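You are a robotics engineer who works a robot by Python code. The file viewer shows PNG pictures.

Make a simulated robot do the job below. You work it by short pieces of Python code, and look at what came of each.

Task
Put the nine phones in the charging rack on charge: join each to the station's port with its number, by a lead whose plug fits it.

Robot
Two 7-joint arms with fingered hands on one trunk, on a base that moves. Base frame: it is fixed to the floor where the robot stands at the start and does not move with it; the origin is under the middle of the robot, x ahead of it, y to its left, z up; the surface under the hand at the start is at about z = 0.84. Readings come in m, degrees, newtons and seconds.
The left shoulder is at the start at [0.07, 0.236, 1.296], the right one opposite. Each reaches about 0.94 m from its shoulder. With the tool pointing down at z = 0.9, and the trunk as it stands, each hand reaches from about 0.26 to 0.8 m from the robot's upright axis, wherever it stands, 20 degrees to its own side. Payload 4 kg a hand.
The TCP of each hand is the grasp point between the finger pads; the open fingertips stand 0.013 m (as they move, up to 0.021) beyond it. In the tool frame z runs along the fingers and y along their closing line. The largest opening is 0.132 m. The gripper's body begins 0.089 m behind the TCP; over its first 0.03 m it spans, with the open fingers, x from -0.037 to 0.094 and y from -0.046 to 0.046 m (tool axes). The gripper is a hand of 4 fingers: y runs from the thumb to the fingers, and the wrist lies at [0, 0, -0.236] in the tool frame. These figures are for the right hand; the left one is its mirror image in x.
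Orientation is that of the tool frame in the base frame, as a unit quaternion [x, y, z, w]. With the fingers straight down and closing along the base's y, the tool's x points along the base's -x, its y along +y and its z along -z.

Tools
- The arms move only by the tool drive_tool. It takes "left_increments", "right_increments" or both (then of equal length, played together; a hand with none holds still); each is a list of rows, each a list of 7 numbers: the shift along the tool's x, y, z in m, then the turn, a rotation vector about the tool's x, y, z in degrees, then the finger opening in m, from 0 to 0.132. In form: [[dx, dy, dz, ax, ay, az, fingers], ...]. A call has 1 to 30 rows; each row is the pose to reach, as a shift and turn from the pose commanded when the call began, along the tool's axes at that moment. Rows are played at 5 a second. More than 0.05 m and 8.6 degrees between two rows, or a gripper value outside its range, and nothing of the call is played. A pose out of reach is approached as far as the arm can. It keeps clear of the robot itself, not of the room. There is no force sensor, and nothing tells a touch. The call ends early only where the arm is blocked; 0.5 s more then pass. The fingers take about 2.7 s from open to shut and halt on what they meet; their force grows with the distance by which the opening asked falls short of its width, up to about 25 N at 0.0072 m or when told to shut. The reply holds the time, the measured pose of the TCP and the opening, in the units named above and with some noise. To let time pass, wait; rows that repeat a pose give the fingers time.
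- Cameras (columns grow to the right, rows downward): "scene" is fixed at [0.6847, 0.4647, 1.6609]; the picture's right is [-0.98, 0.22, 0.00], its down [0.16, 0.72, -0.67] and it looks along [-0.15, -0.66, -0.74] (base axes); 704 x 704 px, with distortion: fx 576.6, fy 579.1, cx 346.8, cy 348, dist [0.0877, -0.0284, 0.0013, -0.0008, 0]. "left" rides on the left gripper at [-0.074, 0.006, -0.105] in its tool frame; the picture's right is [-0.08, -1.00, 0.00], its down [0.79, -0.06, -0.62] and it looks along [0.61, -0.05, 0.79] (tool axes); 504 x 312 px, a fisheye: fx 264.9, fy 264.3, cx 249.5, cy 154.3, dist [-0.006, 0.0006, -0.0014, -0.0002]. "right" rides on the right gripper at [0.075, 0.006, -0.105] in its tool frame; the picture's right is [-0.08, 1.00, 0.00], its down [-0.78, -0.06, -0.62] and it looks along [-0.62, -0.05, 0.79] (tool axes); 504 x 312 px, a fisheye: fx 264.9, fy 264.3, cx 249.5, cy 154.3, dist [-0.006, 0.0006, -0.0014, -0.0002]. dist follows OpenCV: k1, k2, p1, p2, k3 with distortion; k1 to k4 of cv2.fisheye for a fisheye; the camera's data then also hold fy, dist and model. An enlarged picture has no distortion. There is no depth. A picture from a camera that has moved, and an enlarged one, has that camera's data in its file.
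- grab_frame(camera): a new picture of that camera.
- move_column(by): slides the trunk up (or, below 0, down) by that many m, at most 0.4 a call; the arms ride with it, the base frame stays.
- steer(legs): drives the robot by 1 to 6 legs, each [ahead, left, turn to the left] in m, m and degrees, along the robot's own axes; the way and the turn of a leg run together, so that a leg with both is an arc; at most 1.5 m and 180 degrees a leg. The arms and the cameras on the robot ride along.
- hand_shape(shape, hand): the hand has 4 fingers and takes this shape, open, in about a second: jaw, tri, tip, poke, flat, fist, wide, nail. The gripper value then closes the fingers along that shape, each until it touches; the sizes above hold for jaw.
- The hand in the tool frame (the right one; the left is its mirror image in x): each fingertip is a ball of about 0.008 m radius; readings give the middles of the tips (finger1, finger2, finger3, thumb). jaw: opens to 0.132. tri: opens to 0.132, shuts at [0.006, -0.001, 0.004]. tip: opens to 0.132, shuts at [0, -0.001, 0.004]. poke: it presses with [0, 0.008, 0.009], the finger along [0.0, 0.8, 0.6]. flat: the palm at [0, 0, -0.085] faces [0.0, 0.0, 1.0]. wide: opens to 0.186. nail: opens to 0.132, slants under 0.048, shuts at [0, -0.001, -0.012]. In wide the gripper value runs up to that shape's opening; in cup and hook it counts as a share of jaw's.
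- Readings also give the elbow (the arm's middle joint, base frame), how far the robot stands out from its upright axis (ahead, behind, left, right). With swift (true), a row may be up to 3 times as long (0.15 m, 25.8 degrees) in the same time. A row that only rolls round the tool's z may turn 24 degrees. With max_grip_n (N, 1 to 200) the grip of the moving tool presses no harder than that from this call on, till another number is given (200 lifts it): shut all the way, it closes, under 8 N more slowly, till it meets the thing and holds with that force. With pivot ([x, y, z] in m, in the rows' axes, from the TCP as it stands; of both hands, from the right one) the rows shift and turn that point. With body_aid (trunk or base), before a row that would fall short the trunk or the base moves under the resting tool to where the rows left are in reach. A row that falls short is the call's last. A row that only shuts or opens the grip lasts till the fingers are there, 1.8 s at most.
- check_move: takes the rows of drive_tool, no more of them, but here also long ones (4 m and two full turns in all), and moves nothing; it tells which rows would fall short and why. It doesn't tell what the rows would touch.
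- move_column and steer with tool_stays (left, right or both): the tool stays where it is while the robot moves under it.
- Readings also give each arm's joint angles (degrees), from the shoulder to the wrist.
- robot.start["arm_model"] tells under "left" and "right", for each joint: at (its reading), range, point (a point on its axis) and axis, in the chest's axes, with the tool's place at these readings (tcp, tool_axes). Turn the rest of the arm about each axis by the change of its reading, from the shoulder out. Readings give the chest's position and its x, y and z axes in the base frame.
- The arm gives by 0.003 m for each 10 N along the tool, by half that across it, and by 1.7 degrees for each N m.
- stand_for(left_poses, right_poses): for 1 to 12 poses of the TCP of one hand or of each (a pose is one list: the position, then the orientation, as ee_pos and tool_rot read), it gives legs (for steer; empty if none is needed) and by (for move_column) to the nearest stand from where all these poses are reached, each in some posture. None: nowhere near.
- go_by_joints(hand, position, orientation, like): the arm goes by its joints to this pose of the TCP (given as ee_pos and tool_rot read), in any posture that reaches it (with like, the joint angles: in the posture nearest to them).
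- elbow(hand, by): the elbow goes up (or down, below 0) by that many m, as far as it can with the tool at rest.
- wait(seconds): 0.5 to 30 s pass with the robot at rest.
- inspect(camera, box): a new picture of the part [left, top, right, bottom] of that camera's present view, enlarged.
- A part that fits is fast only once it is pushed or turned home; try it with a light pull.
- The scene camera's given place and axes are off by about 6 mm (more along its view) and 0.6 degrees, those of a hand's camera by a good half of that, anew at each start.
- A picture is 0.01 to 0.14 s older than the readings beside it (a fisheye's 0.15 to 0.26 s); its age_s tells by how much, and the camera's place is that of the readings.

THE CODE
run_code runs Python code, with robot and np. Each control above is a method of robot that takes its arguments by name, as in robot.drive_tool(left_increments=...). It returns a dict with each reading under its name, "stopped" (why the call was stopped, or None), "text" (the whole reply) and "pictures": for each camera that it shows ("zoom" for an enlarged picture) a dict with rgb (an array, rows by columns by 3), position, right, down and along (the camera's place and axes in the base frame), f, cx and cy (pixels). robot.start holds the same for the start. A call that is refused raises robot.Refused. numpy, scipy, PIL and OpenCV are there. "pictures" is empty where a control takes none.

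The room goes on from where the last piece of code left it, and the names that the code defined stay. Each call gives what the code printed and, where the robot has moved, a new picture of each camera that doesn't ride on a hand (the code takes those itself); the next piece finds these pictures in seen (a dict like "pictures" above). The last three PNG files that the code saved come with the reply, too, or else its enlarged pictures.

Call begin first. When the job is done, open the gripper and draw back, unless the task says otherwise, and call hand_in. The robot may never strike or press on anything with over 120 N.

Request:
begin()

```text
The code runs in /workdir/runs/start0.
time: 0.0
left_ee_pos: [0.4053, 0.0714, 1.1174]
left_tool_rot: [0.001, 1.0, 0.001, -0.001]
left_finger_gap: 0.1317
left_shape: jaw
left_fingertips: [[-0.0225, 0.0739, 0.0055], [-0.0005, 0.0741, 0.0048], [0.023, 0.0735, 0.0053], [-0.0001, -0.0754, 0.0046]]
left_joint angles: [116.9, 25.6, -93.6, 122.4, -83.6, 24.6, -82.6]
left_elbow: [0.3649, 0.357, 1.4421]
right_ee_pos: [0.5075, -0.4401, 1.1866]
right_tool_rot: [0.0, 1.0, 0.0, -0.001]
right_finger_gap: 0.132
right_shape: jaw
right_fingertips: [[0.0233, 0.0737, 0.0045], [0.0001, 0.074, 0.0046], [-0.0228, 0.0735, 0.0049], [0.0002, -0.0751, 0.0042]]
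right_joint angles: [-23.2, 139.8, 17.3, 94.9, -69.1, 43.0, 31.5]
right_elbow: [0.205, -0.4538, 1.5305]
trunk travel left (down, up): [-0.775, 0.165]
robot x, y, heading: [-0.0011, 0.0005, 0.2]
stands out: [0.561, 0.288, 0.418, 0.534]
chest position: [0.0048, -0.0012, 1.2964]
chest axes: [[1.0, 0.0, -0.0033], [0.0, 1.0, 0.001], [0.0033, -0.001, 1.0]]
at 0 s; pictures: scene
```

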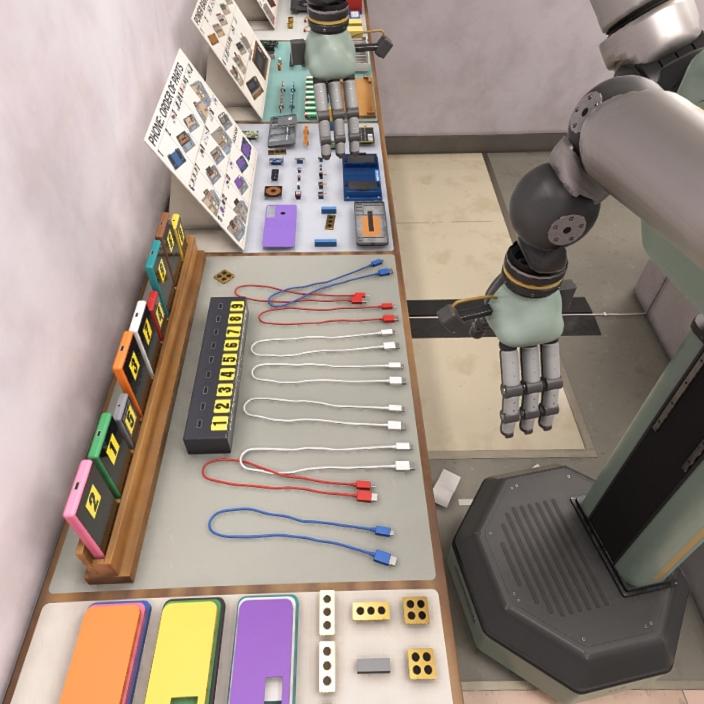

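```python
import json
from PIL import Image
def save(p,name):
    Image.fromarray(p['rgb']).save(name)
print({k:(v if k not in('pictures',) else None) for k,v in robot.start.items()})
print({k:v for k,v in robot.start['pictures']['scene'].items() if k!='rgb'})
r=robot.inspect(camera='scene',box=[50,200,270,420]); save(r['pictures']['zoom'],'a.png'); print(r['text']); print({k:v for k,v in r['pictures']['zoom'].items() if k!='rgb'})
r=robot.inspect(camera='scene',box=[50,380,270,600]); save(r['pictures']['zoom'],'b.png')
r=robot.inspect(camera='scene',box=[220,240,440,460]); save(r['pictures']['zoom'],'c.png')
```

```text
{'stopped': None, 'text': 'time: 0.0\nleft_ee_pos: [0.4053, 0.0714, 1.1174]\nleft_tool_rot: [0.001, 1.0, 0.001, -0.001]\nleft_finger_gap: 0.1317\nleft_shape: jaw\nleft_fingertips: [[-0.0225, 0.0739, 0.0055], [-0.0005, 0.0741, 0.0048], [0.023, 0.0735, 0.0053], [-0.0001, -0.0754, 0.0046]]\nleft_joint angles: [116.9, 25.6, -93.6, 122.4, -83.6, 24.6, -82.6]\nleft_elbow: [0.3649, 0.357, 1.4421]\nright_ee_pos: [0.5075, -0.4401, 1.1866]\nright_tool_rot: [0.0, 1.0, 0.0, -0.001]\nright_finger_gap: 0.132\nright_shape: jaw\nright_fingertips: [[0.0233, 0.0737, 0.0045], [0.0001, 0.074, 0.0046], [-0.0228, 0.0735, 0.0049], [0.0002, -0.0751, 0.0042]]\nright_joint angles: [-23.2, 139.8, 17.3, 94.9, -69.1, 43.0, 31.5]\nright_elbow: [0.205, -0.4538, 1.5305]\ntrunk travel left (down, up): [-0.775, 0.165]\nrobot x, y, heading: [-0.0011, 0.0005, 0.2]\nstands out: [0.561, 0.288, 0.418, 0.534]\nchest position: [0.0048, -0.0012, 1.2964]\nchest axes: [[1.0, 0.0, -0.0033], [0.0, 1.0, 0.001], [0.0033, -0.001, 1.0]]', 'time': 0.0, 'left_ee_pos': [0.4053, 0.0714, 1.1174], 'left_tool_rot': [0.001, 1.0, 0.001, -0.001], 'left_finger_gap': 0.1317, 'left_shape': 'jaw', 'left_fingertips':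 [[-0.0225, 0.0739, 0.0055], [-0.0005, 0.0741, 0.0048], [0.023, 0.0735, 0.0053], [-0.0001, -0.0754, 0.0046]], 'left_joint angles': [116.9, 25.6, -93.6, 122.4, -83.6, 24.6, -82.6], 'left_elbow': [0.3649, 0.357, 1.4421], 'right_ee_pos': [0.5075, -0.4401, 1.1866], 'right_tool_rot': [0.0, 1.0, 0.0, -0.001], 'right_finger_gap': 0.132, 'right_shape': 'jaw', 'right_fingertips': [[0.0233, 0.0737, 0.0045], [0.0001, 0.074, 0.0046], [-0.0228, 0.0735, 0.0049], [0.0002, -0.0751, 0.0042]], 'right_joint angles': [-23.2, 139.8, 17.3, 94.9, -69.1, 43.0, 31.5], 'right_elbow': [0.205, -0.4538, 1.5305], 'trunk travel left (down, up)': [-0.775, 0.165], 'robot x, y, heading': [-0.0011, 0.0005, 0.2], 'stands out': [0.561, 0.288, 0.418, 0.534], 'chest position': [0.0048, -0.0012, 1.2964], 'chest axes': [[1.0, 0.0, -0.0033], [0.0, 1.0, 0.001], [0.0033, -0.001, 1.0]], 'pictures': None, 'arm_model': {'left': {'at': [116.87, 25.62, -93.64, 122.36, -83.62, 24.61, -82.62], 'range': [[-66.0, 170.0], [-23.0, 147.0], [-147.0, 147.0], [2.0, 144.0], [-84.0, 84.0], [-115.0, 115.0], [-172.0, 172.0]], 'point': [[0.0658, 0.1636, 0.0003], [0.0658, 0.2368, 0.0003], [0.1495, 0.2819, 0.043], [0.3577, 0.3589, 0.147], [0.3633, 0.0775, 0.1321], [0.3961, 0.0732, 0.0609], [0.3964, 0.0731, 0.0059]], 'axis': [[0.0, -1.0, 0.001], [-0.4549, 0.0009, 0.8905], [-0.803, -0.4329, -0.4097], [0.4295, 0.0564, -0.9013], [-0.8994, 0.1159, -0.4214], [0.128, 0.9918, -0.0003], [-0.0053, 0.001, 1.0]], 'slides': [False, False, False, False, False, False, False], 'tcp': [0.3973, 0.073, -0.1754], 'tool_axes': [[-1.0, -0.0004, -0.0053], [-0.0004, 1.0, -0.001], [0.0053, -0.001, -1.0]]}, 'right': {'at': [-23.19, 139.81, 17.3, 94.85, -69.14, 43.01, 31.48], 'range': [[-66.0, 170.0], [-23.0, 147.0], [-147.0, 147.0], [2.0, 144.0], [-84.0, 84.0],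 [-115.0, 115.0], [-172.0, 172.0]], 'point': [[0.0658, -0.161, 0.0007], [0.0658, -0.2342, 0.0007], [0.0969, -0.3014, 0.0741], [0.1994, -0.451, 0.2391], [0.4705, -0.3919, 0.189], [0.4988, -0.4376, 0.1318], [0.4991, -0.4377, 0.0768]], 'axis': [[0.0, -1.0, 0.001], [-0.9205, 0.0004, 0.3907], [0.2985, -0.6446, 0.7039], [-0.0329, 0.7301, 0.6826], [0.3781, -0.6231, 0.6847], [0.8528, 0.5222, 0.0043], [0.0055, -0.0007, -1.0]], 'slides': [False, False, False, False, False, False, False], 'tcp': [0.5, -0.4378, -0.1046], 'tool_axes': [[-1.0, -0.0001, -0.0055], [-0.0001, 1.0, -0.0007], [0.0055, -0.0007, -1.0]]}}}
{'position': array([0.6847, 0.4647, 1.6609]), 'right': array([-0.9763,  0.2165,  0.    ]), 'down': array([ 0.1598,  0.7207, -0.6746]), 'along': array([-0.1461, -0.6586, -0.7382]), 'f': 576.6, 'cx': 346.8, 'cy': 348.0, 'fy': 579.1, 'dist': array([ 0.0877, -0.0284,  0.0013, -0.0008,  0.    ]), 'model': 'radial', 'age_s': 0.114}
3.23 times; it has an f, cx and cy of its own
{'position': array([0.6847, 0.4647, 1.6609]), 'right': array([-0.9763,  0.2165,  0.    ]), 'down': array([ 0.1598,  0.7207, -0.6746]), 'along': array([-0.1461, -0.6586, -0.7382]), 'f': 1863.5, 'cx': 944.5, 'cy': 473.2, 'age_s': 0.114}
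at 0 s; pictures: a.png, b.png, c.png
```

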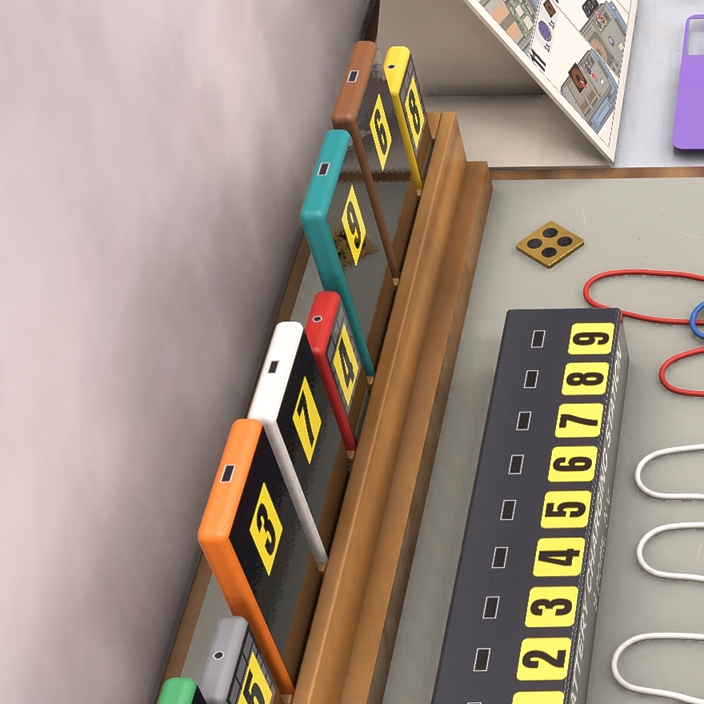

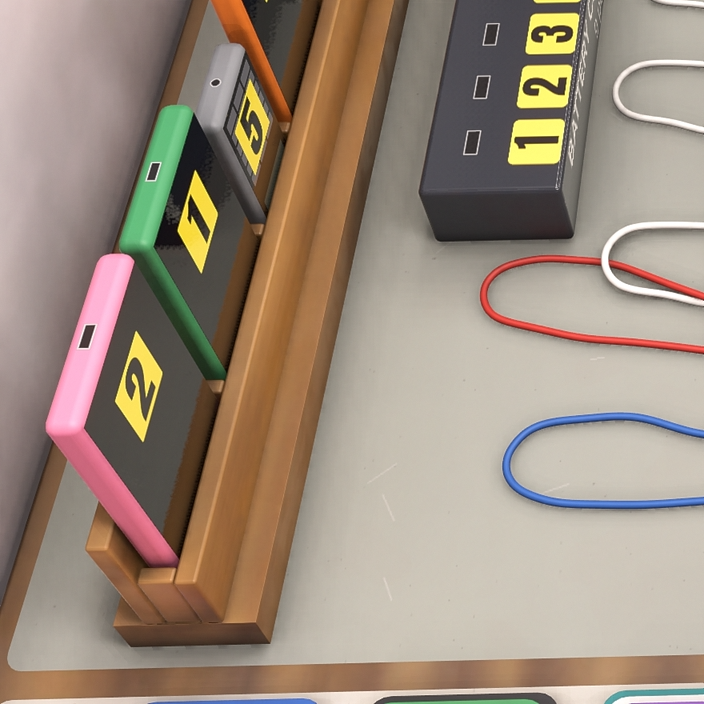

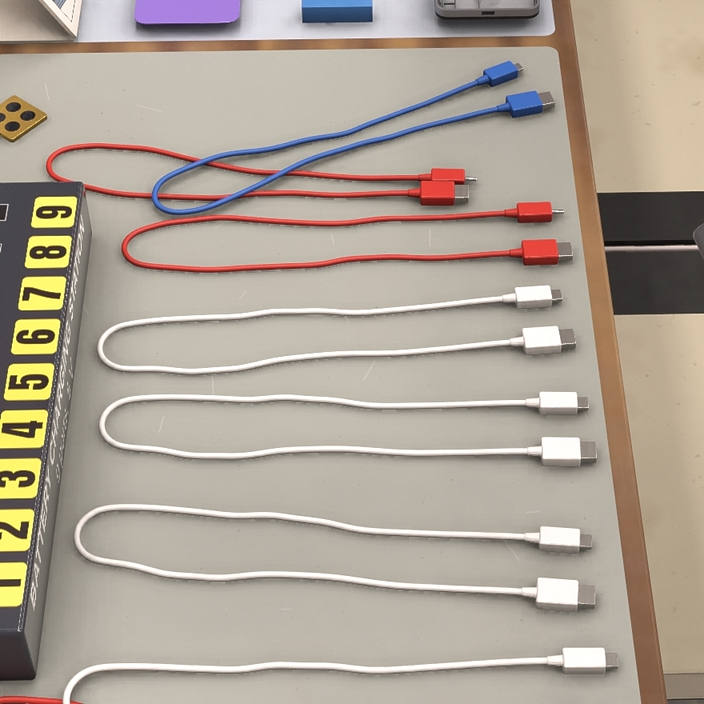

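```python
def zoom(cam,box,name):
    r=robot.inspect(camera=cam,box=box); p=r['pictures']['zoom']; save(p,name); return p
z1=zoom('scene',[330,240,430,340],'a.png')
z2=zoom('scene',[335,340,435,440],'b.png')
z3=zoom('scene',[310,450,430,570],'c.png')
```

```text
at 0 s; pictures: a.png, b.png, c.png
```

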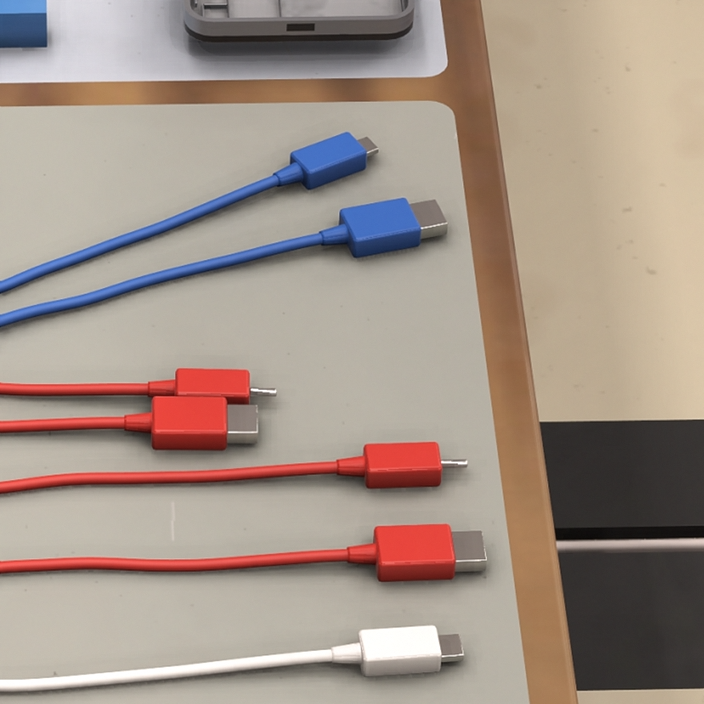

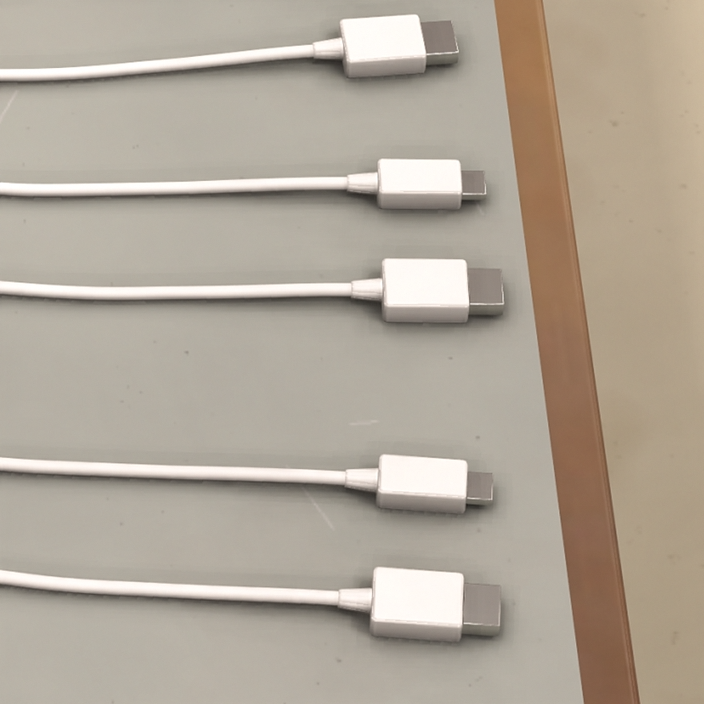

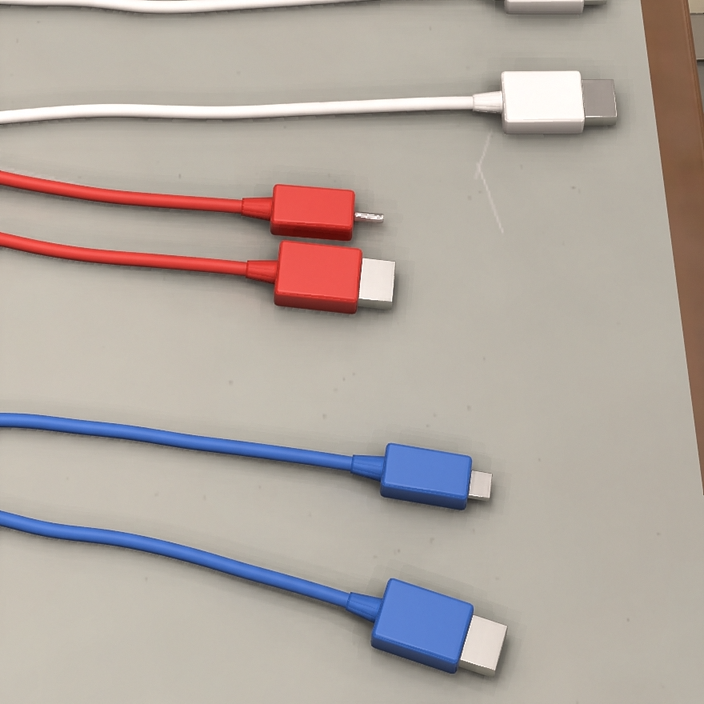

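```python
r=robot.grab_frame(camera='left'); save(r['pictures']['left'],'a.png'); print({k:v for k,v in r['pictures']['left'].items() if k!='rgb'})
r=robot.grab_frame(camera='right'); save(r['pictures']['right'],'b.png')
print(r['text'])
z=zoom('scene',[50,430,150,530],'c.png')
```

```text
{'position': array([0.4792, 0.0764, 1.222 ]), 'right': array([ 7.870e-02, -9.969e-01, -8.000e-04]), 'down': array([-0.7839, -0.0624,  0.6177]), 'along': array([-0.6158, -0.048 , -0.7864]), 'f': 264.9, 'cx': 249.5, 'cy': 154.3, 'fy': 264.3, 'dist': array([-0.006 ,  0.0006, -0.0014, -0.0002]), 'model': 'fisheye', 'age_s': 0.224}
taken
at 0 s; pictures: a.png, b.png, c.png
```

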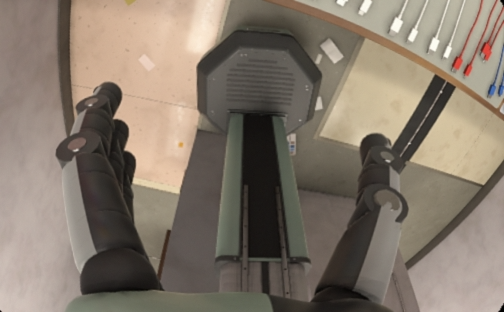

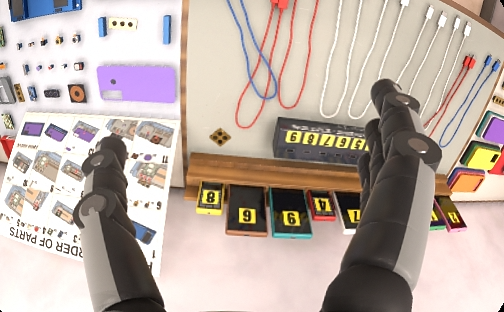

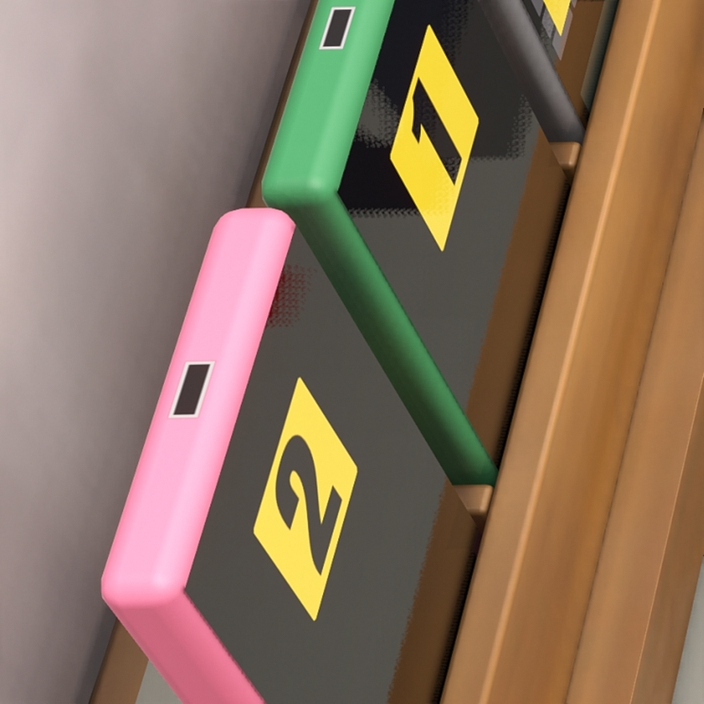

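```python
import cv2
from scipy.spatial.transform import Rotation as Rot
np.set_printoptions(precision=4,suppress=True,linewidth=160)
def ray(p,u,v):
    fx=p['f']; fy=p.get('fy',fx)
    K=np.array([[fx,0,p['cx']],[0,fy,p['cy']],[0,0,1.]])
    m=p.get('model')
    if m=='radial':
        xy=cv2.undistortPoints(np.array([[[u,v]]],float),K,np.array(p['dist'],float))[0,0]
    elif m=='fisheye':
        xy=cv2.fisheye.undistortPoints(np.array([[[u,v]]],float),K,np.array(p['dist'],float))[0,0]
    else:
        xy=((u-p['cx'])/fx,(v-p['cy'])/fy)
    d=xy[0]*np.array(p['right'])+xy[1]*np.array(p['down'])+np.array(p['along'])
    return np.array(p['position'],float),d/np.linalg.norm(d)
def hit(p,u,v,z):
    o,d=ray(p,u,v); return o+d*(z-o[2])/d[2]
def proj(p,P):
    P=np.atleast_2d(np.array(P,float))-np.array(p['position'])
    c=np.stack([P@np.array(p['right']),P@np.array(p['down']),P@np.array(p['along'])],1)
    fx=p['f']; fy=p.get('fy',fx)
    K=np.array([[fx,0,p['cx']],[0,fy,p['cy']],[0,0,1.]])
    m=p.get('model')
    if m=='radial': uv=cv2.projectPoints(c,np.zeros(3),np.zeros(3),K,np.array(p['dist'],float))[0][:,0]
    elif m=='fisheye': uv=cv2.fisheye.projectPoints(c[None],np.zeros(3),np.zeros(3),K,np.array(p['dist'],float))[0][0]
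    else: uv=np.stack([c[:,0]/c[:,2]*fx+p['cx'],c[:,1]/c[:,2]*fy+p['cy']],1)
    return uv if len(uv)>1 else uv[0]
def tri(rays):
    A=np.zeros((3,3));b=np.zeros(3)
    for o,d in rays:
        M=np.eye(3)-np.outer(d,d);A+=M;b+=M@o
    X=np.linalg.solve(A,b)
    return X,[float(np.linalg.norm(np.cross(X-o,d))) for o,d in rays]
S0=robot.start['pictures']['scene']
for n,uv in dict(blueFarS=(377,263),blueFarA=(385,272),red1s=(358,296),red1A=(358,301),red2s=(386,306),red2A=(388,318),w1s=(386,332),w1A=(389,345),w2s=(394,365),w2A=(396,380),w3s=(395,408),w3A=(394,425),w4s=(402,446),w4A=(402,465),r3s=(363,485),r3A=(364,496),b2s=(383,531),b2A=(382,557),edge1=(408,262),edge2=(442,575),st1=(186,452),st2=(229,453),rack1=(87,583),rack2=(133,582)).items():
    print(n,hit(S0,*uv,0.845))
pr=r['pictures']['right']
print(tri([ray(S0,178,233),ray(pr,211,197)]))
print(tri([ray(S0,224,276),ray(pr,220,137)]))
print(tri([ray(S0,236,306),ray(pr,293,135)]))
```

```text
blueFarS [ 0.4032 -0.4962  0.845 ]
blueFarA [ 0.3938 -0.4629  0.845 ]
red1s [ 0.4687 -0.4011  0.845 ]
red1A [ 0.4722 -0.3863  0.845 ]
red2s [ 0.4195 -0.3593  0.845 ]
red2A [ 0.4247 -0.3247  0.845 ]
w1s [ 0.4388 -0.288   0.845 ]
w1A [ 0.4422 -0.2532  0.845 ]
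w2s [ 0.4465 -0.2024  0.845 ]
w2A [ 0.4527 -0.167   0.845 ]
w3s [ 0.4716 -0.1069  0.845 ]
w3A [ 0.483  -0.0729  0.845 ]
w4s [ 0.4814 -0.0299  0.845 ]
w4A [0.4914 0.0043 0.845 ]
r3s [0.5611 0.0253 0.845 ]
r3A [0.564  0.0438 0.845 ]
b2s [0.5499 0.1041 0.845 ]
b2A [0.5612 0.1408 0.845 ]
edge1 [ 0.3355 -0.4845  0.845 ]
edge2 [0.4859 0.1826 0.845 ]
st1 [ 0.829  -0.0966  0.845 ]
st2 [ 0.7613 -0.079   0.845 ]
rack1 [0.9644 0.0833 0.845 ]
rack2 [0.9041 0.0967 0.845 ]
(array([ 0.8048, -0.5399,  0.9512]), [0.00483339515639794, 0.004833395156398131])
(array([ 0.7342, -0.519 ,  0.8478]), [0.0018176385360470686, 0.001817638536047274])
(array([ 0.715 , -0.3762,  0.8876]), [0.0030648094386437346, 0.0030648094386435173])
at 0 s; pictures: none, as the robot has not moved
```

```python
import time
print([m for m in dir(robot) if not m.startswith('_')])
for z in (0,0.1,0.2,0.3): print(z,hit(S0,452,540,z),hit(S0,483,480,z),hit(S0,488,635,z))
for sh in ['tri','tip','nail']:
    r=robot.hand_shape(shape=sh,hand='left'); print(sh,r['left_fingertips'],r['left_finger_gap'])
    for g in (0.045,0.03,0.016):
        r=robot.drive_tool(left_increments=[[0,0,0,0,0,0,g]]); print(g,r['left_fingertips'],r['left_finger_gap'],r['left_ee_pos'],r['left_tool_rot'],r['time'])
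    p=robot.grab_frame(camera='left')['pictures']['left']; save(p,f'{sh}.png')
print(r['text']); print(r.keys(), r['pictures'].keys())
```

```text
['Refused', 'start']
0 [ 0.2173 -0.1997  0.    ] [ 0.0531 -0.3657  0.    ] [0.2127 0.0618 0.    ]
0.1 [ 0.2455 -0.1597  0.1   ] [ 0.0911 -0.3157  0.1   ] [0.2411 0.086  0.1   ]
0.2 [ 0.2736 -0.1197  0.2   ] [ 0.1292 -0.2657  0.2   ] [0.2695 0.1103 0.2   ]
0.3 [ 0.3018 -0.0797  0.3   ] [ 0.1672 -0.2157  0.3   ] [0.2979 0.1345 0.3   ]
tri [[-0.0225, 0.0739, 0.0055], [-0.0005, 0.0741, 0.0048], [0.023, 0.0998, -0.01], [0.0, -0.0759, 0.0023]] 0.1318
0.045 [[-0.023, 0.0309, 0.0048], [-0.0006, 0.0308, 0.0051], [0.0227, 0.1011, -0.0103], [-0.0005, -0.0331, 0.0036]] 0.0453 [0.4029, 0.0723, 1.1172] [0.001, 1.0, 0.001, -0.001] 4.0
0.03 [[-0.0225, 0.0221, 0.0048], [-0.0002, 0.0219, 0.005], [0.0223, 0.0993, -0.0107], [-0.0002, -0.0243, 0.003]] 0.0302 [0.4034, 0.0724, 1.1176] [0.001, 1.0, 0.001, -0.001] 5.3
0.016 [[-0.0228, 0.0158, 0.0052], [0.0006, 0.0159, 0.0049], [0.0223, 0.0993, -0.0107], [0.0002, -0.0156, 0.0031]] 0.0158 [0.4034, 0.0724, 1.1176] [0.001, 1.0, 0.001, -0.001] 6.8
tip [[-0.0233, 0.0995, -0.0102], [-0.0005, 0.0721, 0.0059], [0.0228, 0.1019, -0.0127], [0.0001, -0.0709, 0.005]] 0.131
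0.045 [[-0.0226, 0.1042, -0.013], [-0.0008, 0.0298, 0.0044], [0.023, 0.1014, -0.0108], [-0.0003, -0.0331, 0.0044]] 0.0448 [0.4034, 0.0724, 1.1176] [0.001, 1.0, 0.001, -0.001] 10.1
0.03 [[-0.0228, 0.1002, -0.0098], [0.0006, 0.0219, 0.005], [0.0222, 0.1022, -0.0123], [-0.0005, -0.0241, 0.0041]] 0.0297 [0.4034, 0.0724, 1.1176] [0.001, 1.0, 0.001, -0.001] 11.4
0.016 [[-0.0228, 0.0988, -0.0093], [-0.0005, 0.0148, 0.0049], [0.0232, 0.1007, -0.0109], [-0.0003, -0.017, 0.0039]] 0.0156 [0.4034, 0.0724, 1.1176] [0.001, 1.0, 0.001, -0.001] 12.7
nail [[-0.0223, 0.102, -0.0119], [0.0004, 0.0719, 0.0056], [0.0227, 0.1007, -0.0098], [0.0, -0.0735, 0.0056]] 0.132
0.045 [[-0.0223, 0.102, -0.0119], [0.0003, 0.0284, -0.0112], [0.0234, 0.099, -0.0094], [-0.0001, -0.0321, -0.012]] 0.0462 [0.4034, 0.0724, 1.1176] [0.001, 1.0, 0.001, -0.001] 16.3
0.03 [[-0.0223, 0.102, -0.0119], [0.0003, 0.0216, -0.0106], [0.0227, 0.0977, -0.0084], [0.0, -0.0252, -0.0123]] 0.0288 [0.4034, 0.0724, 1.1176] [0.001, 1.0, 0.001, -0.001] 17.6
0.016 [[-0.0227, 0.1, -0.01], [0.0005, 0.0136, -0.012], [0.0226, 0.1013, -0.0106], [-0.0005, -0.0171, -0.013]] 0.0145 [0.4034, 0.0724, 1.1176] [0.001, 1.0, 0.001, -0.001] 18.9
time: 18.9
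left_ee_pos: [0.4034, 0.0724, 1.1176]
left_tool_rot: [0.001, 1.0, 0.001, -0.001]
left_finger_gap: 0.0145
left_shape: nail
left_fingertips: [[-0.0227, 0.1, -0.01], [0.0005, 0.0136, -0.012], [0.0226, 0.1013, -0.0106], [-0.0005, -0.0171, -0.013]]
left_joint angles: [116.9, 25.7, -93.5, 122.5, -83.7, 24.8, -82.5]
left_elbow: [0.3626, 0.3583, 1.4412]
right_ee_pos: [0.5071, -0.4399, 1.1864]
right_tool_rot: [0.0, 1.0, 0.0, -0.001]
right_finger_gap: 0.132
right_shape: jaw
right_fingertips: [[0.0233, 0.0737, 0.0045], [0.0001, 0.074, 0.0046], [-0.0228, 0.0735, 0.0049], [0.0002, -0.0751, 0.0042]]
right_joint angles: [-23.2, 139.8, 17.3, 94.9, -69.2, 43.1, 31.5]
right_elbow: [0.205, -0.4538, 1.5305]
left joints allow a turn about the tool's z of: [90.0, -250.0]
trunk travel left (down, up): [-0.775, 0.165]
robot x, y, heading: [-0.0011, 0.0005, 0.2]
stands out: [0.561, 0.288, 0.419, 0.534]
chest position: [0.0048, -0.0012, 1.2964]
chest axes: [[1.0, 0.0, -0.0033], [0.0, 1.0, 0.001], [0.0033, -0.001, 1.0]]
dict_keys(['stopped', 'text', 'time', 'left_ee_pos', 'left_tool_rot', 'left_finger_gap', 'left_shape', 'left_fingertips', 'left_joint angles', 'left_elbow', 'right_ee_pos', 'right_tool_rot', 'right_finger_gap', 'right_shape', 'right_fingertips', 'right_joint angles', 'right_elbow', "left joints allow a turn about the tool's z of", 'trunk travel left (down, up)', 'robot x, y, heading', 'stands out', 'chest position', 'chest axes', 'pictures']) dict_keys([])
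at 19 s; pictures: scene, tri.png, tip.png, nail.png
```

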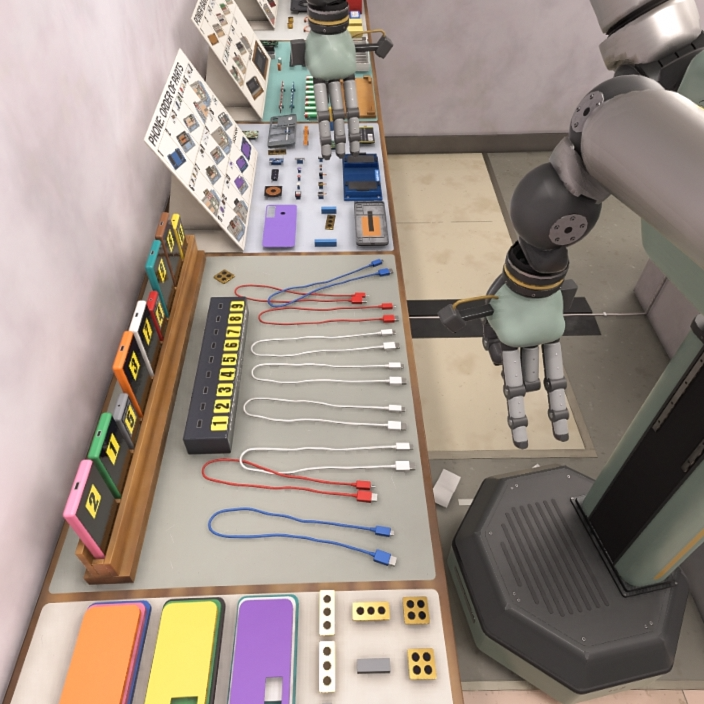

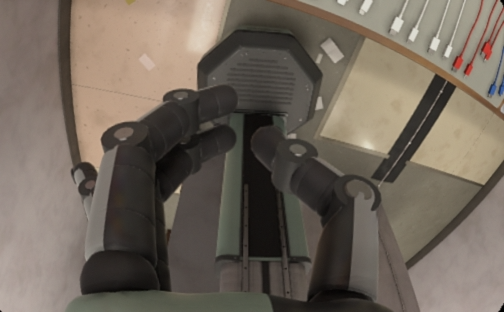

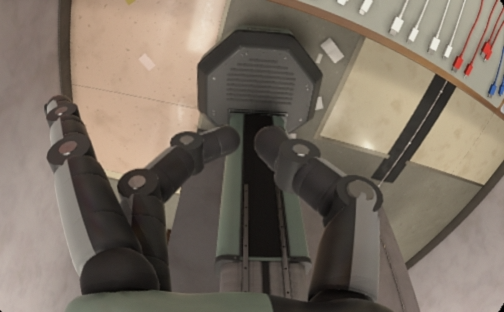

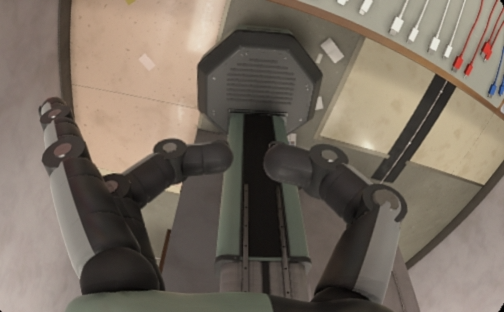

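```python
AM=robot.start['arm_model']
def fk(h,q):
    m=AM[h]; R=np.eye(3); t=np.zeros(3); pts=[];axs=[]
    for i in range(7):
        a=np.array(m['axis'][i]);a=a/np.linalg.norm(a);p=np.array(m['point'][i])
        pts.append(R@p+t);axs.append(R@a)
        Ri=Rot.from_rotvec(a*np.radians(q[i]-m['at'][i])).as_matrix()
        t=R@(p-Ri@p)+t; R=R@Ri
    return R@np.array(m['tcp'])+t, R@np.array(m['tool_axes']).T, np.array(pts), np.array(axs)
for h in('left','right'):
    P,R_,pts,_=fk(h,r[h+'_joint angles']); C=np.array(r['chest axes']).T
    print(C@P+r['chest position'],r[h+'_ee_pos'],C@pts[3]+r['chest position'],r[h+'_elbow'])
r=robot.hand_shape(shape='tip',hand='left')
zs1=zoom('scene',[175,365,265,455],'a.png')
zs2=zoom('scene',[185,290,275,380],'b.png')
print({k:v for k,v in zs1.items() if k!='rgb'})
for uv in [(201,424),(204,407),(207,391),(218,305)]: print(hit(S0,*uv,0.882))
```

```text
[0.4004 0.0724 1.1204] [0.4034, 0.0724, 1.1176] [0.3627 0.358  1.4427] [0.3626, 0.3583, 1.4412]
[ 0.5038 -0.4386  1.1894] [0.5071, -0.4399, 1.1864] [ 0.205  -0.4525  1.5343] [0.205, -0.4538, 1.5305]
{'position': array([0.6847, 0.4647, 1.6609]), 'right': array([-0.9763,  0.2165,  0.    ]), 'down': array([ 0.1598,  0.7207, -0.6746]), 'along': array([-0.1461, -0.6586, -0.7382]), 'f': 4552.7, 'cx': 1345.6, 'cy': -132.3, 'age_s': 0.113}
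[ 0.7975 -0.1191  0.882 ]
[ 0.7911 -0.1525  0.882 ]
[ 0.7845 -0.1854  0.882 ]
[ 0.7515 -0.3954  0.882 ]
at 20 s; pictures: scene, a.png, b.png
```

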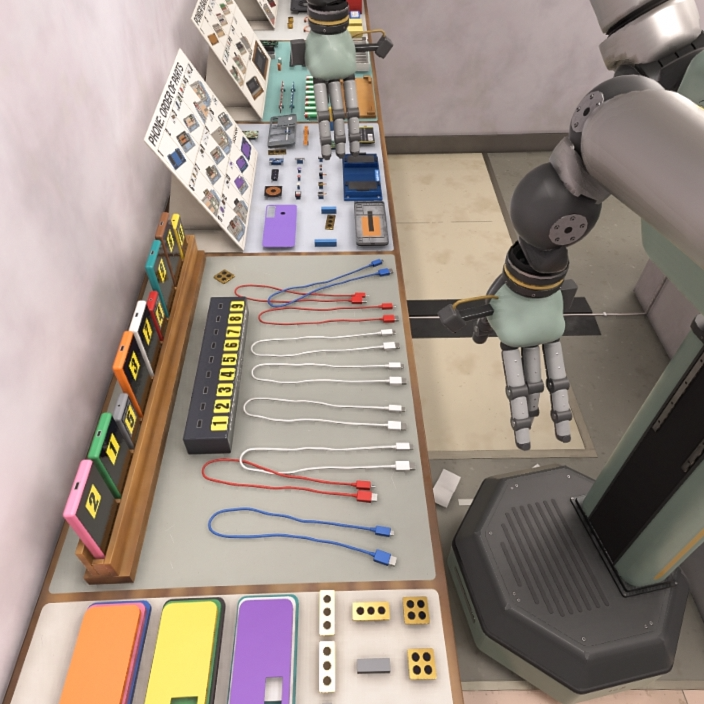

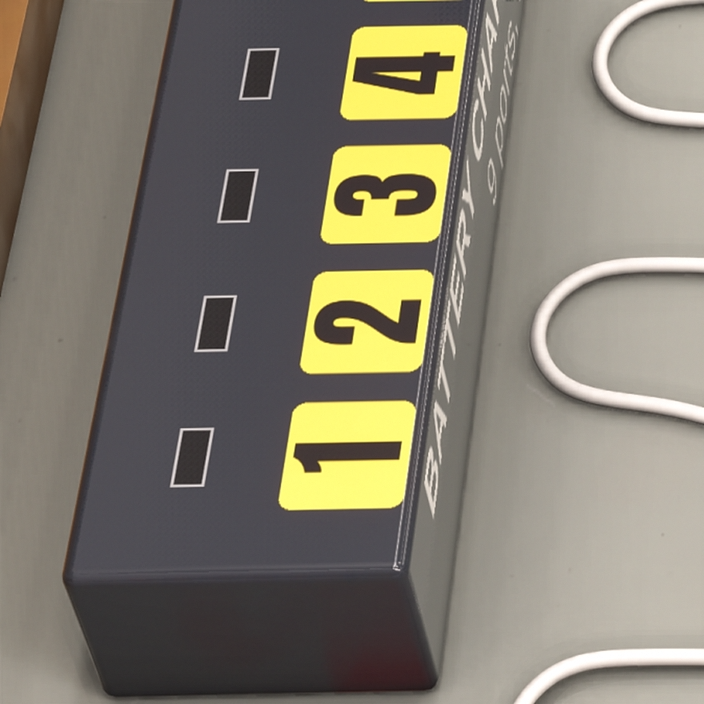

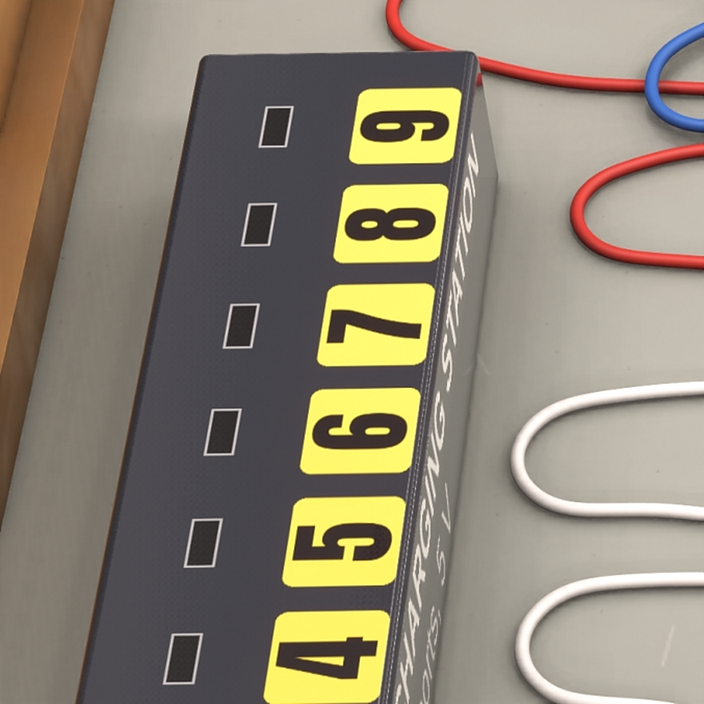

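```python
CL=dict(position=np.array([-0.074,0.006,-0.105]),right=np.array([-0.0787,-0.9969,0]),down=np.array([0.7839,-0.0624,-0.6177]),along=np.array([0.6158,-0.048,0.7864]),f=264.9,fy=264.3,cx=249.5,cy=154.3,dist=[-0.006,0.0006,-0.0014,-0.0002],model='fisheye')
def hitx(p,u,v,x):
    o,d=ray(p,u,v); return o+d*(x-o[0])/d[0]
print('tip',hitx(CL,222,141,0),hitx(CL,186,139,-0.008),hitx(CL,137,181,-0.008),'thumb',hitx(CL,271,143,0),hitx(CL,302,149,-0.008),hitx(CL,361,187,-0.008))
print('nail',hitx(CL,218,158,0),hitx(CL,170,147,-0.008),hitx(CL,115,185,-0.008),'thumb',hitx(CL,281,161,0),hitx(CL,329,155,-0.008),hitx(CL,386,200,-0.008))
from scipy.optimize import least_squares
RNG=np.array(AM['left']['range'])
def ik(h,P,R,q0,w=0.0):
    def res(q):
        p,r_,_,_=fk(h,q)
        return np.r_[(p-P)*1000,Rot.from_matrix(r_@R.T).as_rotvec()*300,w*((q-RNG.mean(1))/(RNG[:,1]-RNG[:,0])*2)**3]
    s=least_squares(res,np.clip(q0,RNG[:,0]+1,RNG[:,1]-1),bounds=(RNG[:,0],RNG[:,1]),max_nfev=60)
    return s.x,np.linalg.norm(res(s.x)[:6])
def frame(z,y):
    z=np.array(z,float);z/=np.linalg.norm(z);y=np.array(y,float);y-=z*(y@z);y/=np.linalg.norm(y)
    return np.stack([np.cross(y,z),y,z],1)
def best(h,P,R,n=8):
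    out=[];rs=np.random.RandomState(0)
    for i in range(n):
        q0=np.array([50,30,-40 if h=='left' else 40,80,0,0,0.])+(rs.randn(7)*40 if i else 0)
        q,e=ik(h,P,R,q0,1.0)
        if e<1: out.append((min(np.min(q-RNG[:,0]),np.min(RNG[:,1]-q)),q))
    out.sort(key=lambda a:-a[0])
    return (round(out[0][0]),out[0][1].round(),fk(h,out[0][1])[2][3].round(2)) if out else None
ch=np.array([0.085,-0.05,1.296])
s,c=np.sin(np.radians(30)),np.cos(np.radians(30))
t0=time.time()
for v in (0.26,-0.05,-0.39):
    print('Lpick down',v,best('left',np.array([0.48,v,0.85])-ch,frame([0,0,-1],[0,1,0])))
    print('Lpick back',v,best('left',np.array([0.48,v,0.85])-ch,frame([-s,0,-c],[0,1,0])))
    print('Lpick fwd',v,best('left',np.array([0.48,v,0.85])-ch,frame([s,0,-c],[0,1,0])))
for P in ([0.8,0.056,0.9],[0.8,-0.224,0.9],[0.91,0.25,1.02],[0.91,-0.36,0.98]):
    print('R thick',P,best('right',np.array(P)-ch,frame([0,s,-c],[-1,0,0])))
    print('L width',P,best('left',np.array(P)-ch,frame([c,0,-s],[0,1,0])))
print(time.time()-t0)
```

```text
tip [ 0.      0.0135 -0.0015] [-0.008   0.0284 -0.0127] [-0.008   0.0417 -0.0405] thumb [ 0.     -0.0103 -0.0005] [-0.008  -0.0219 -0.0147] [-0.008  -0.0428 -0.037 ]
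nail [ 0.      0.0142 -0.0145] [-0.008   0.034  -0.0191] [-0.008   0.0496 -0.0436] thumb [ 0.     -0.0139 -0.014 ] [-0.008  -0.0337 -0.0177] [-0.008  -0.0518 -0.044 ]
Lpick down 0.26 (16, array([  87.,   62., -113.,  119.,  -68.,  -13., -125.]), array([ 0.26,  0.53, -0.02]))
Lpick back 0.26 (12, array([  96.,   37., -135.,   90.,  -69.,   29., -133.]), array([0.36, 0.43, 0.01]))
Lpick fwd 0.26 (9, array([  35.,   80.,  -77.,  135.,  -30.,  -51., -158.]), array([ 0.12,  0.57, -0.07]))
Lpick down -0.05 (22, array([  92.,    6., -118.,  106.,  -62.,   -5.,  -82.]), array([0.41, 0.25, 0.  ]))
Lpick back -0.05 (22, array([  91.,   -0., -125.,   78.,  -62.,   37., -102.]), array([ 0.41,  0.21, -0.01]))
Lpick fwd -0.05 (16, array([ 39.,  23., -97., 120.,  43., -99., 144.]), array([ 0.27,  0.34, -0.26]))
Lpick down -0.39 None
Lpick back -0.39 None
Lpick fwd -0.39 None
R thick [0.8, 0.056, 0.9] None
L width [0.8, 0.056, 0.9] (40, array([ 24.,  17., -45.,  90.,  24., -51., 117.]), array([ 0.22,  0.31, -0.3 ]))
R thick [0.8, -0.224, 0.9] (20, array([  86.,   14., -127.,   30.,  -43.,   56.,  -51.]), array([ 0.41, -0.3 , -0.04]))
L width [0.8, -0.224, 0.9] (6, array([  69.,  -17., -106.,   47.,  -26.,  -58., -142.]), array([ 0.37,  0.11, -0.12]))
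R thick [0.91, 0.25, 1.02] None
L width [0.91, 0.25, 1.02] (34, array([ 33.,  11.,   0.,  80., -16., -52., 107.]), array([ 0.28,  0.3 , -0.27]))
R thick [0.91, -0.36, 0.98] None
L width [0.91, -0.36, 0.98] None
20.83292317390442
at 20 s; pictures: none, as the robot has not moved
```

```python
r=robot.steer(legs=[[0,0,-12.5],[0.08,-0.05,0]]); print(r['text'])
r2=robot.drive_tool(left_increments=[[0,0,0,0,0,0,0.016]])
z=zoom('left',[150,90,350,214],'a.png'); print(z['rgb'].shape,{k:v for k,v in z.items() if k!='rgb'})
r2=robot.hand_shape(shape='nail',hand='left')
r2=robot.drive_tool(left_increments=[[0,0,0,0,0,0,0.03]]);r2=robot.drive_tool(left_increments=[[0,0,0,0,0,0,0.016]])
z=zoom('left',[150,90,350,214],'b.png')
p=robot.grab_frame(camera='right')['pictures']['right']; save(p,'c.png')
```

```text
time: 22.3
left_ee_pos: [0.4793, -0.0829, 1.1175]
left_tool_rot: [0.108, 0.994, 0.002, -0.001]
left_finger_gap: 0.1318
left_shape: tip
left_fingertips: [[-0.0229, 0.1028, -0.0126], [0.0004, 0.0741, 0.0049], [0.0225, 0.1033, -0.0118], [-0.0004, -0.0757, 0.0026]]
left_joint angles: [117.0, 25.8, -93.5, 122.7, -83.7, 24.8, -82.4]
left_elbow: [0.5019, 0.2075, 1.4402]
right_ee_pos: [0.4724, -0.6051, 1.1869]
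right_tool_rot: [0.107, 0.994, 0.002, -0.001]
right_finger_gap: 0.132
right_shape: jaw
right_fingertips: [[0.0233, 0.0737, 0.0045], [0.0001, 0.074, 0.0046], [-0.0228, 0.0735, 0.0049], [0.0002, -0.0751, 0.0042]]
right_joint angles: [-23.0, 139.7, 17.3, 95.1, -69.2, 43.0, 31.5]
right_elbow: [0.1699, -0.5509, 1.5343]
trunk travel left (down, up): [-0.775, 0.165]
robot x, y, heading: [0.0654, -0.0655, -12.3]
stands out: [0.562, 0.288, 0.418, 0.535]
chest position: [0.0758, -0.0698, 1.2951]
chest axes: [[0.977, -0.2134, -0.0043], [0.2134, 0.977, 0.0017], [0.0039, -0.0026, 1.0]]
(504, 504, 3) {'position': array([ 0.5525, -0.092 ,  1.2222]), 'right': array([-0.1376, -0.9904, -0.0014]), 'down': array([-0.779 ,  0.1073,  0.6177]), 'along': array([-0.6117,  0.0861, -0.7864]), 'f': 621.4, 'cx': 250.4, 'cy': 257.9, 'age_s': 0.223}
at 30 s; pictures: scene, a.png, b.png, c.png
```

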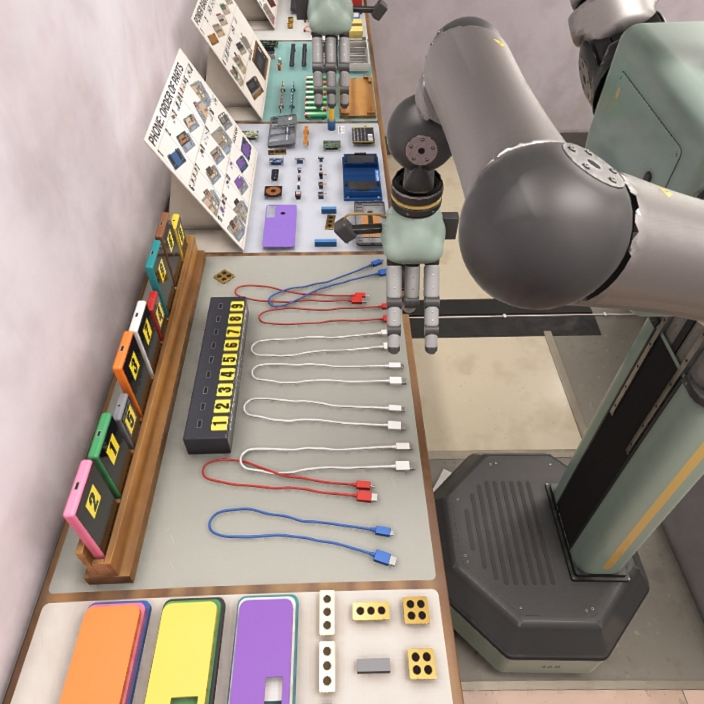

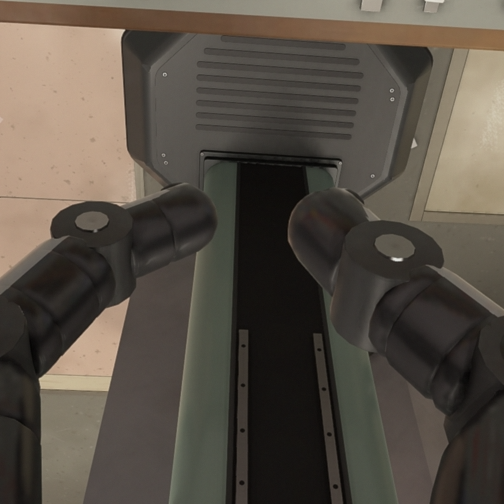

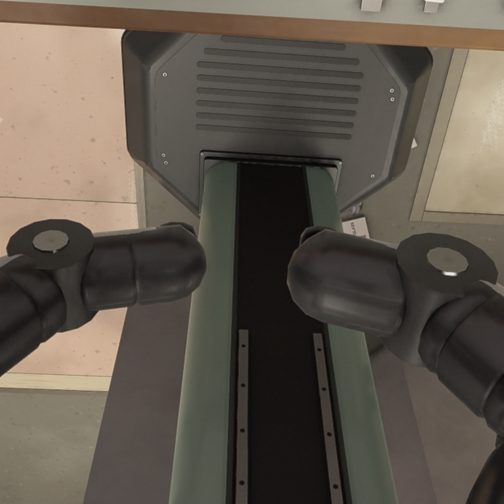

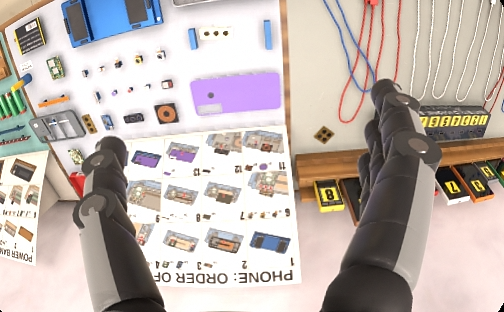

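```python
TH=np.radians(-12.4); RT=Rot.from_rotvec([0,0,TH]).as_matrix()   # bench -> base
ST={'r':r2}
def upd(r):
    if 'left_ee_pos' in r: ST['r']=r
    if r.get('stopped'): print('STOPPED:',r['stopped'])
    return r
def pose(h):
    r=ST['r']; return RT.T@np.array(r[h+'_ee_pos']), RT.T@Rot.from_quat(r[h+'_tool_rot']).as_matrix()
def joints(h): return np.array(ST['r'][h+'_joint angles'])
def gapnow(h): return ST['r'][h+'_finger_gap']
GAP={'left':0.016,'right':0.132}
def toT(p):
    q=dict(p)
    for k in('position','right','down','along'): q[k]=RT.T@np.array(p[k],float)
    return q
def grab(cam,name=None):
    p=toT(robot.grab_frame(camera=cam)['pictures'][cam])
    if name: save(p,name)
    return p
def zoom(cam,box,name=None):
    p=toT(robot.inspect(camera=cam,box=[int(round(b)) for b in box])['pictures']['zoom'])
    if name: save(p,name)
    return p
def mkrows(h,way,gap,step=0.03,astep=6.0):
    P0,R0=pose(h); rows=[]; Pa,Ra=P0,R0
    for P,R in way:
        P=np.array(P,float); R=Ra if R is None else R
        rv=Rot.from_matrix(Ra.T@R).as_rotvec()
        n=max(1,int(np.ceil(max(np.linalg.norm(P-Pa)/step,np.degrees(np.linalg.norm(rv))/astep))))
        for i in range(1,n+1):
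            rows.append((Pa+(P-Pa)*i/n,Ra@Rot.from_rotvec(rv*i/n).as_matrix()))
        Pa,Ra=P,R
    return rows
def rel(P0,R0,rows,gap): return [[*map(float,R0.T@(P-P0)),*map(float,Rot.from_matrix(R0.T@R).as_rotvec(degrees=True)),float(gap)] for P,R in rows]
def path(h,way,gap=None,step=0.03,astep=6.0,**kw):
    if gap is not None: GAP[h]=gap
    rows=mkrows(h,way,GAP[h],step,astep); P0,R0=pose(h)
    for i in range(0,len(rows),24):
        part=rows[i:i+24]
        r=upd(robot.drive_tool(**{h+'_increments':rel(P0,R0,part,GAP[h])},**kw)); P0,R0=part[-1]
        P,R=pose(h); e=np.linalg.norm(P-P0); ea=np.degrees(Rot.from_matrix(R.T@R0).magnitude())
        if r.get('stopped') or e>0.006 or ea>3:
            print('short',h,round(e,4),round(ea,1),joints(h),[l for l in r['text'].split('\n') if ':' not in l or 'short' in l or 'reach' in l]); return False
    return True
def goto(h,P,R=None,gap=None,**kw): return path(h,[(P,R)],gap,**kw)
def shift(h,d,gap=None,step=0.02,rv=None,**kw):
    if gap is not None: GAP[h]=gap
    P0,R0=pose(h); d=np.array(d,float); rv=np.zeros(3) if rv is None else np.array(rv,float)
    n=max(1,int(np.ceil(max(np.linalg.norm(d)/step,np.linalg.norm(rv)/5)-1e-9)))
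    rows=[[*map(float,R0.T@d*i/n),*map(float,R0.T@rv*i/n),float(GAP[h])] for i in range(1,n+1)]
    return upd(robot.drive_tool(**{h+'_increments':rows},**kw))
def grip(h,g,n=1,**kw):
    GAP[h]=g; return upd(robot.drive_tool(**{h+'_increments':[[0,0,0,0,0,0,g]]*n},**kw))
def quat(R): return [float(x) for x in Rot.from_matrix(RT@R).as_quat()]
def gbj(h,P,R,like=None):
    kw={} if like is None else {'like':[float(x) for x in like]}
    return upd(robot.go_by_joints(hand=h,position=[float(x) for x in RT@np.array(P)],orientation=quat(R),**kw))
def chest():
    r=ST['r']; return RT.T@np.array(r['chest position']), RT.T@np.array(r['chest axes']).T
def bestT(h,P,R,n=6):
    c,C=chest(); return best(h,C.T@(np.array(P)-c),C.T@R,n)
def chk(h,way):
    P0,R0=pose(h); return robot.check_move(**{h+'_increments':rel(P0,R0,[(np.array(P),R) for P,R in way],GAP[h])})['text']
def sd(a): return np.sin(np.radians(a))
def cd(a): return np.cos(np.radians(a))
def Rz(a): return Rot.from_rotvec([0,0,a],degrees=True).as_matrix()
def Rfwd(h,p,yaw=0,roll=0):  # p: degrees under the horizontal; camera on top
    return Rz(yaw)@frame([cd(p),0,-sd(p)],[0,1,0] if h=='left' else [0,-1,0])@Rz(roll)
S0T=toT(S0)
print(pose('left')[0],pose('right')[0],chest()[0])
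for p in (60,45,30,15):
    print(p,chk('left',[([0.62,0.1,1.1],Rfwd('left',60)),([0.75,0.05,1.05],Rfwd('left',p))]))
print(bestT('left',[0.75,0.05,1.05],Rfwd('left',30)),bestT('right',[0.75,-0.2,1.05],Rfwd('right',30)))
```

```text
[0.4857 0.0228 1.1173] [ 0.59   -0.4885  1.1869] [ 0.0867 -0.0511  1.2953]
60 every row is in reach
left fingertips at the last pose, as now bent (base frame): [[0.779, -0.018, 1.07], [0.741, -0.097, 1.06], [0.74, -0.007, 1.049], [0.733, -0.129, 1.061]]
45 every row is in reach
left fingertips at the last pose, as now bent (base frame): [[0.774, -0.017, 1.073], [0.739, -0.096, 1.058], [0.741, -0.007, 1.042], [0.731, -0.128, 1.059]]
30 every row is in reach
left fingertips at the last pose, as now bent (base frame): [[0.768, -0.015, 1.075], [0.737, -0.096, 1.056], [0.744, -0.008, 1.036], [0.729, -0.128, 1.057]]
15 every row is in reach
left fingertips at the last pose, as now bent (base frame): [[0.761, -0.014, 1.075], [0.736, -0.096, 1.053], [0.748, -0.009, 1.031], [0.727, -0.127, 1.053]]
(32, array([ 28.,  15., -46., 112.,  52., -73.,  86.]), array([ 0.25,  0.3 , -0.29])) (29, array([  89.,   43., -100.,  115.,  -48.,  -61., -128.]), array([ 0.34, -0.45, -0.01]))
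at 30 s; pictures: scene
```

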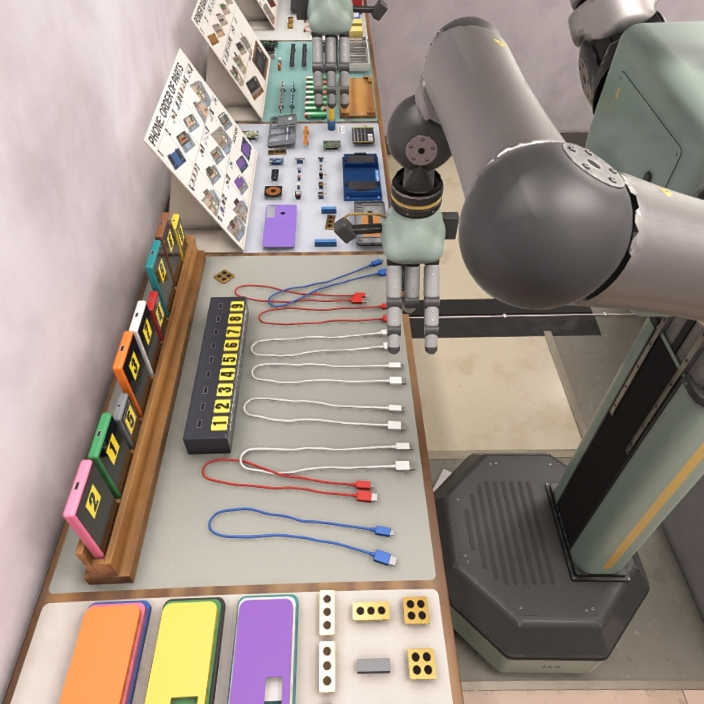

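```python
upd(robot.hand_shape(shape='jaw',hand='left')); GAP['left']=0.132
path('left',[([0.62,0.1,1.1],Rfwd('left',60)),([0.76,0.0,1.03],Rfwd('left',20))])
print(pose('left')[0],joints('left'),ST['r']['left_elbow'])
p=grab('left','a.png')
z=zoom('left',[100,0,400,300],'b.png')
```

```text
[ 0.7614 -0.0013  1.0282] [ 102.3   10.  -126.6  104.5  -57.8  -66.4  -85.6] [0.5307, 0.1108, 1.3514]
at 35 s; pictures: scene, a.png, b.png
```

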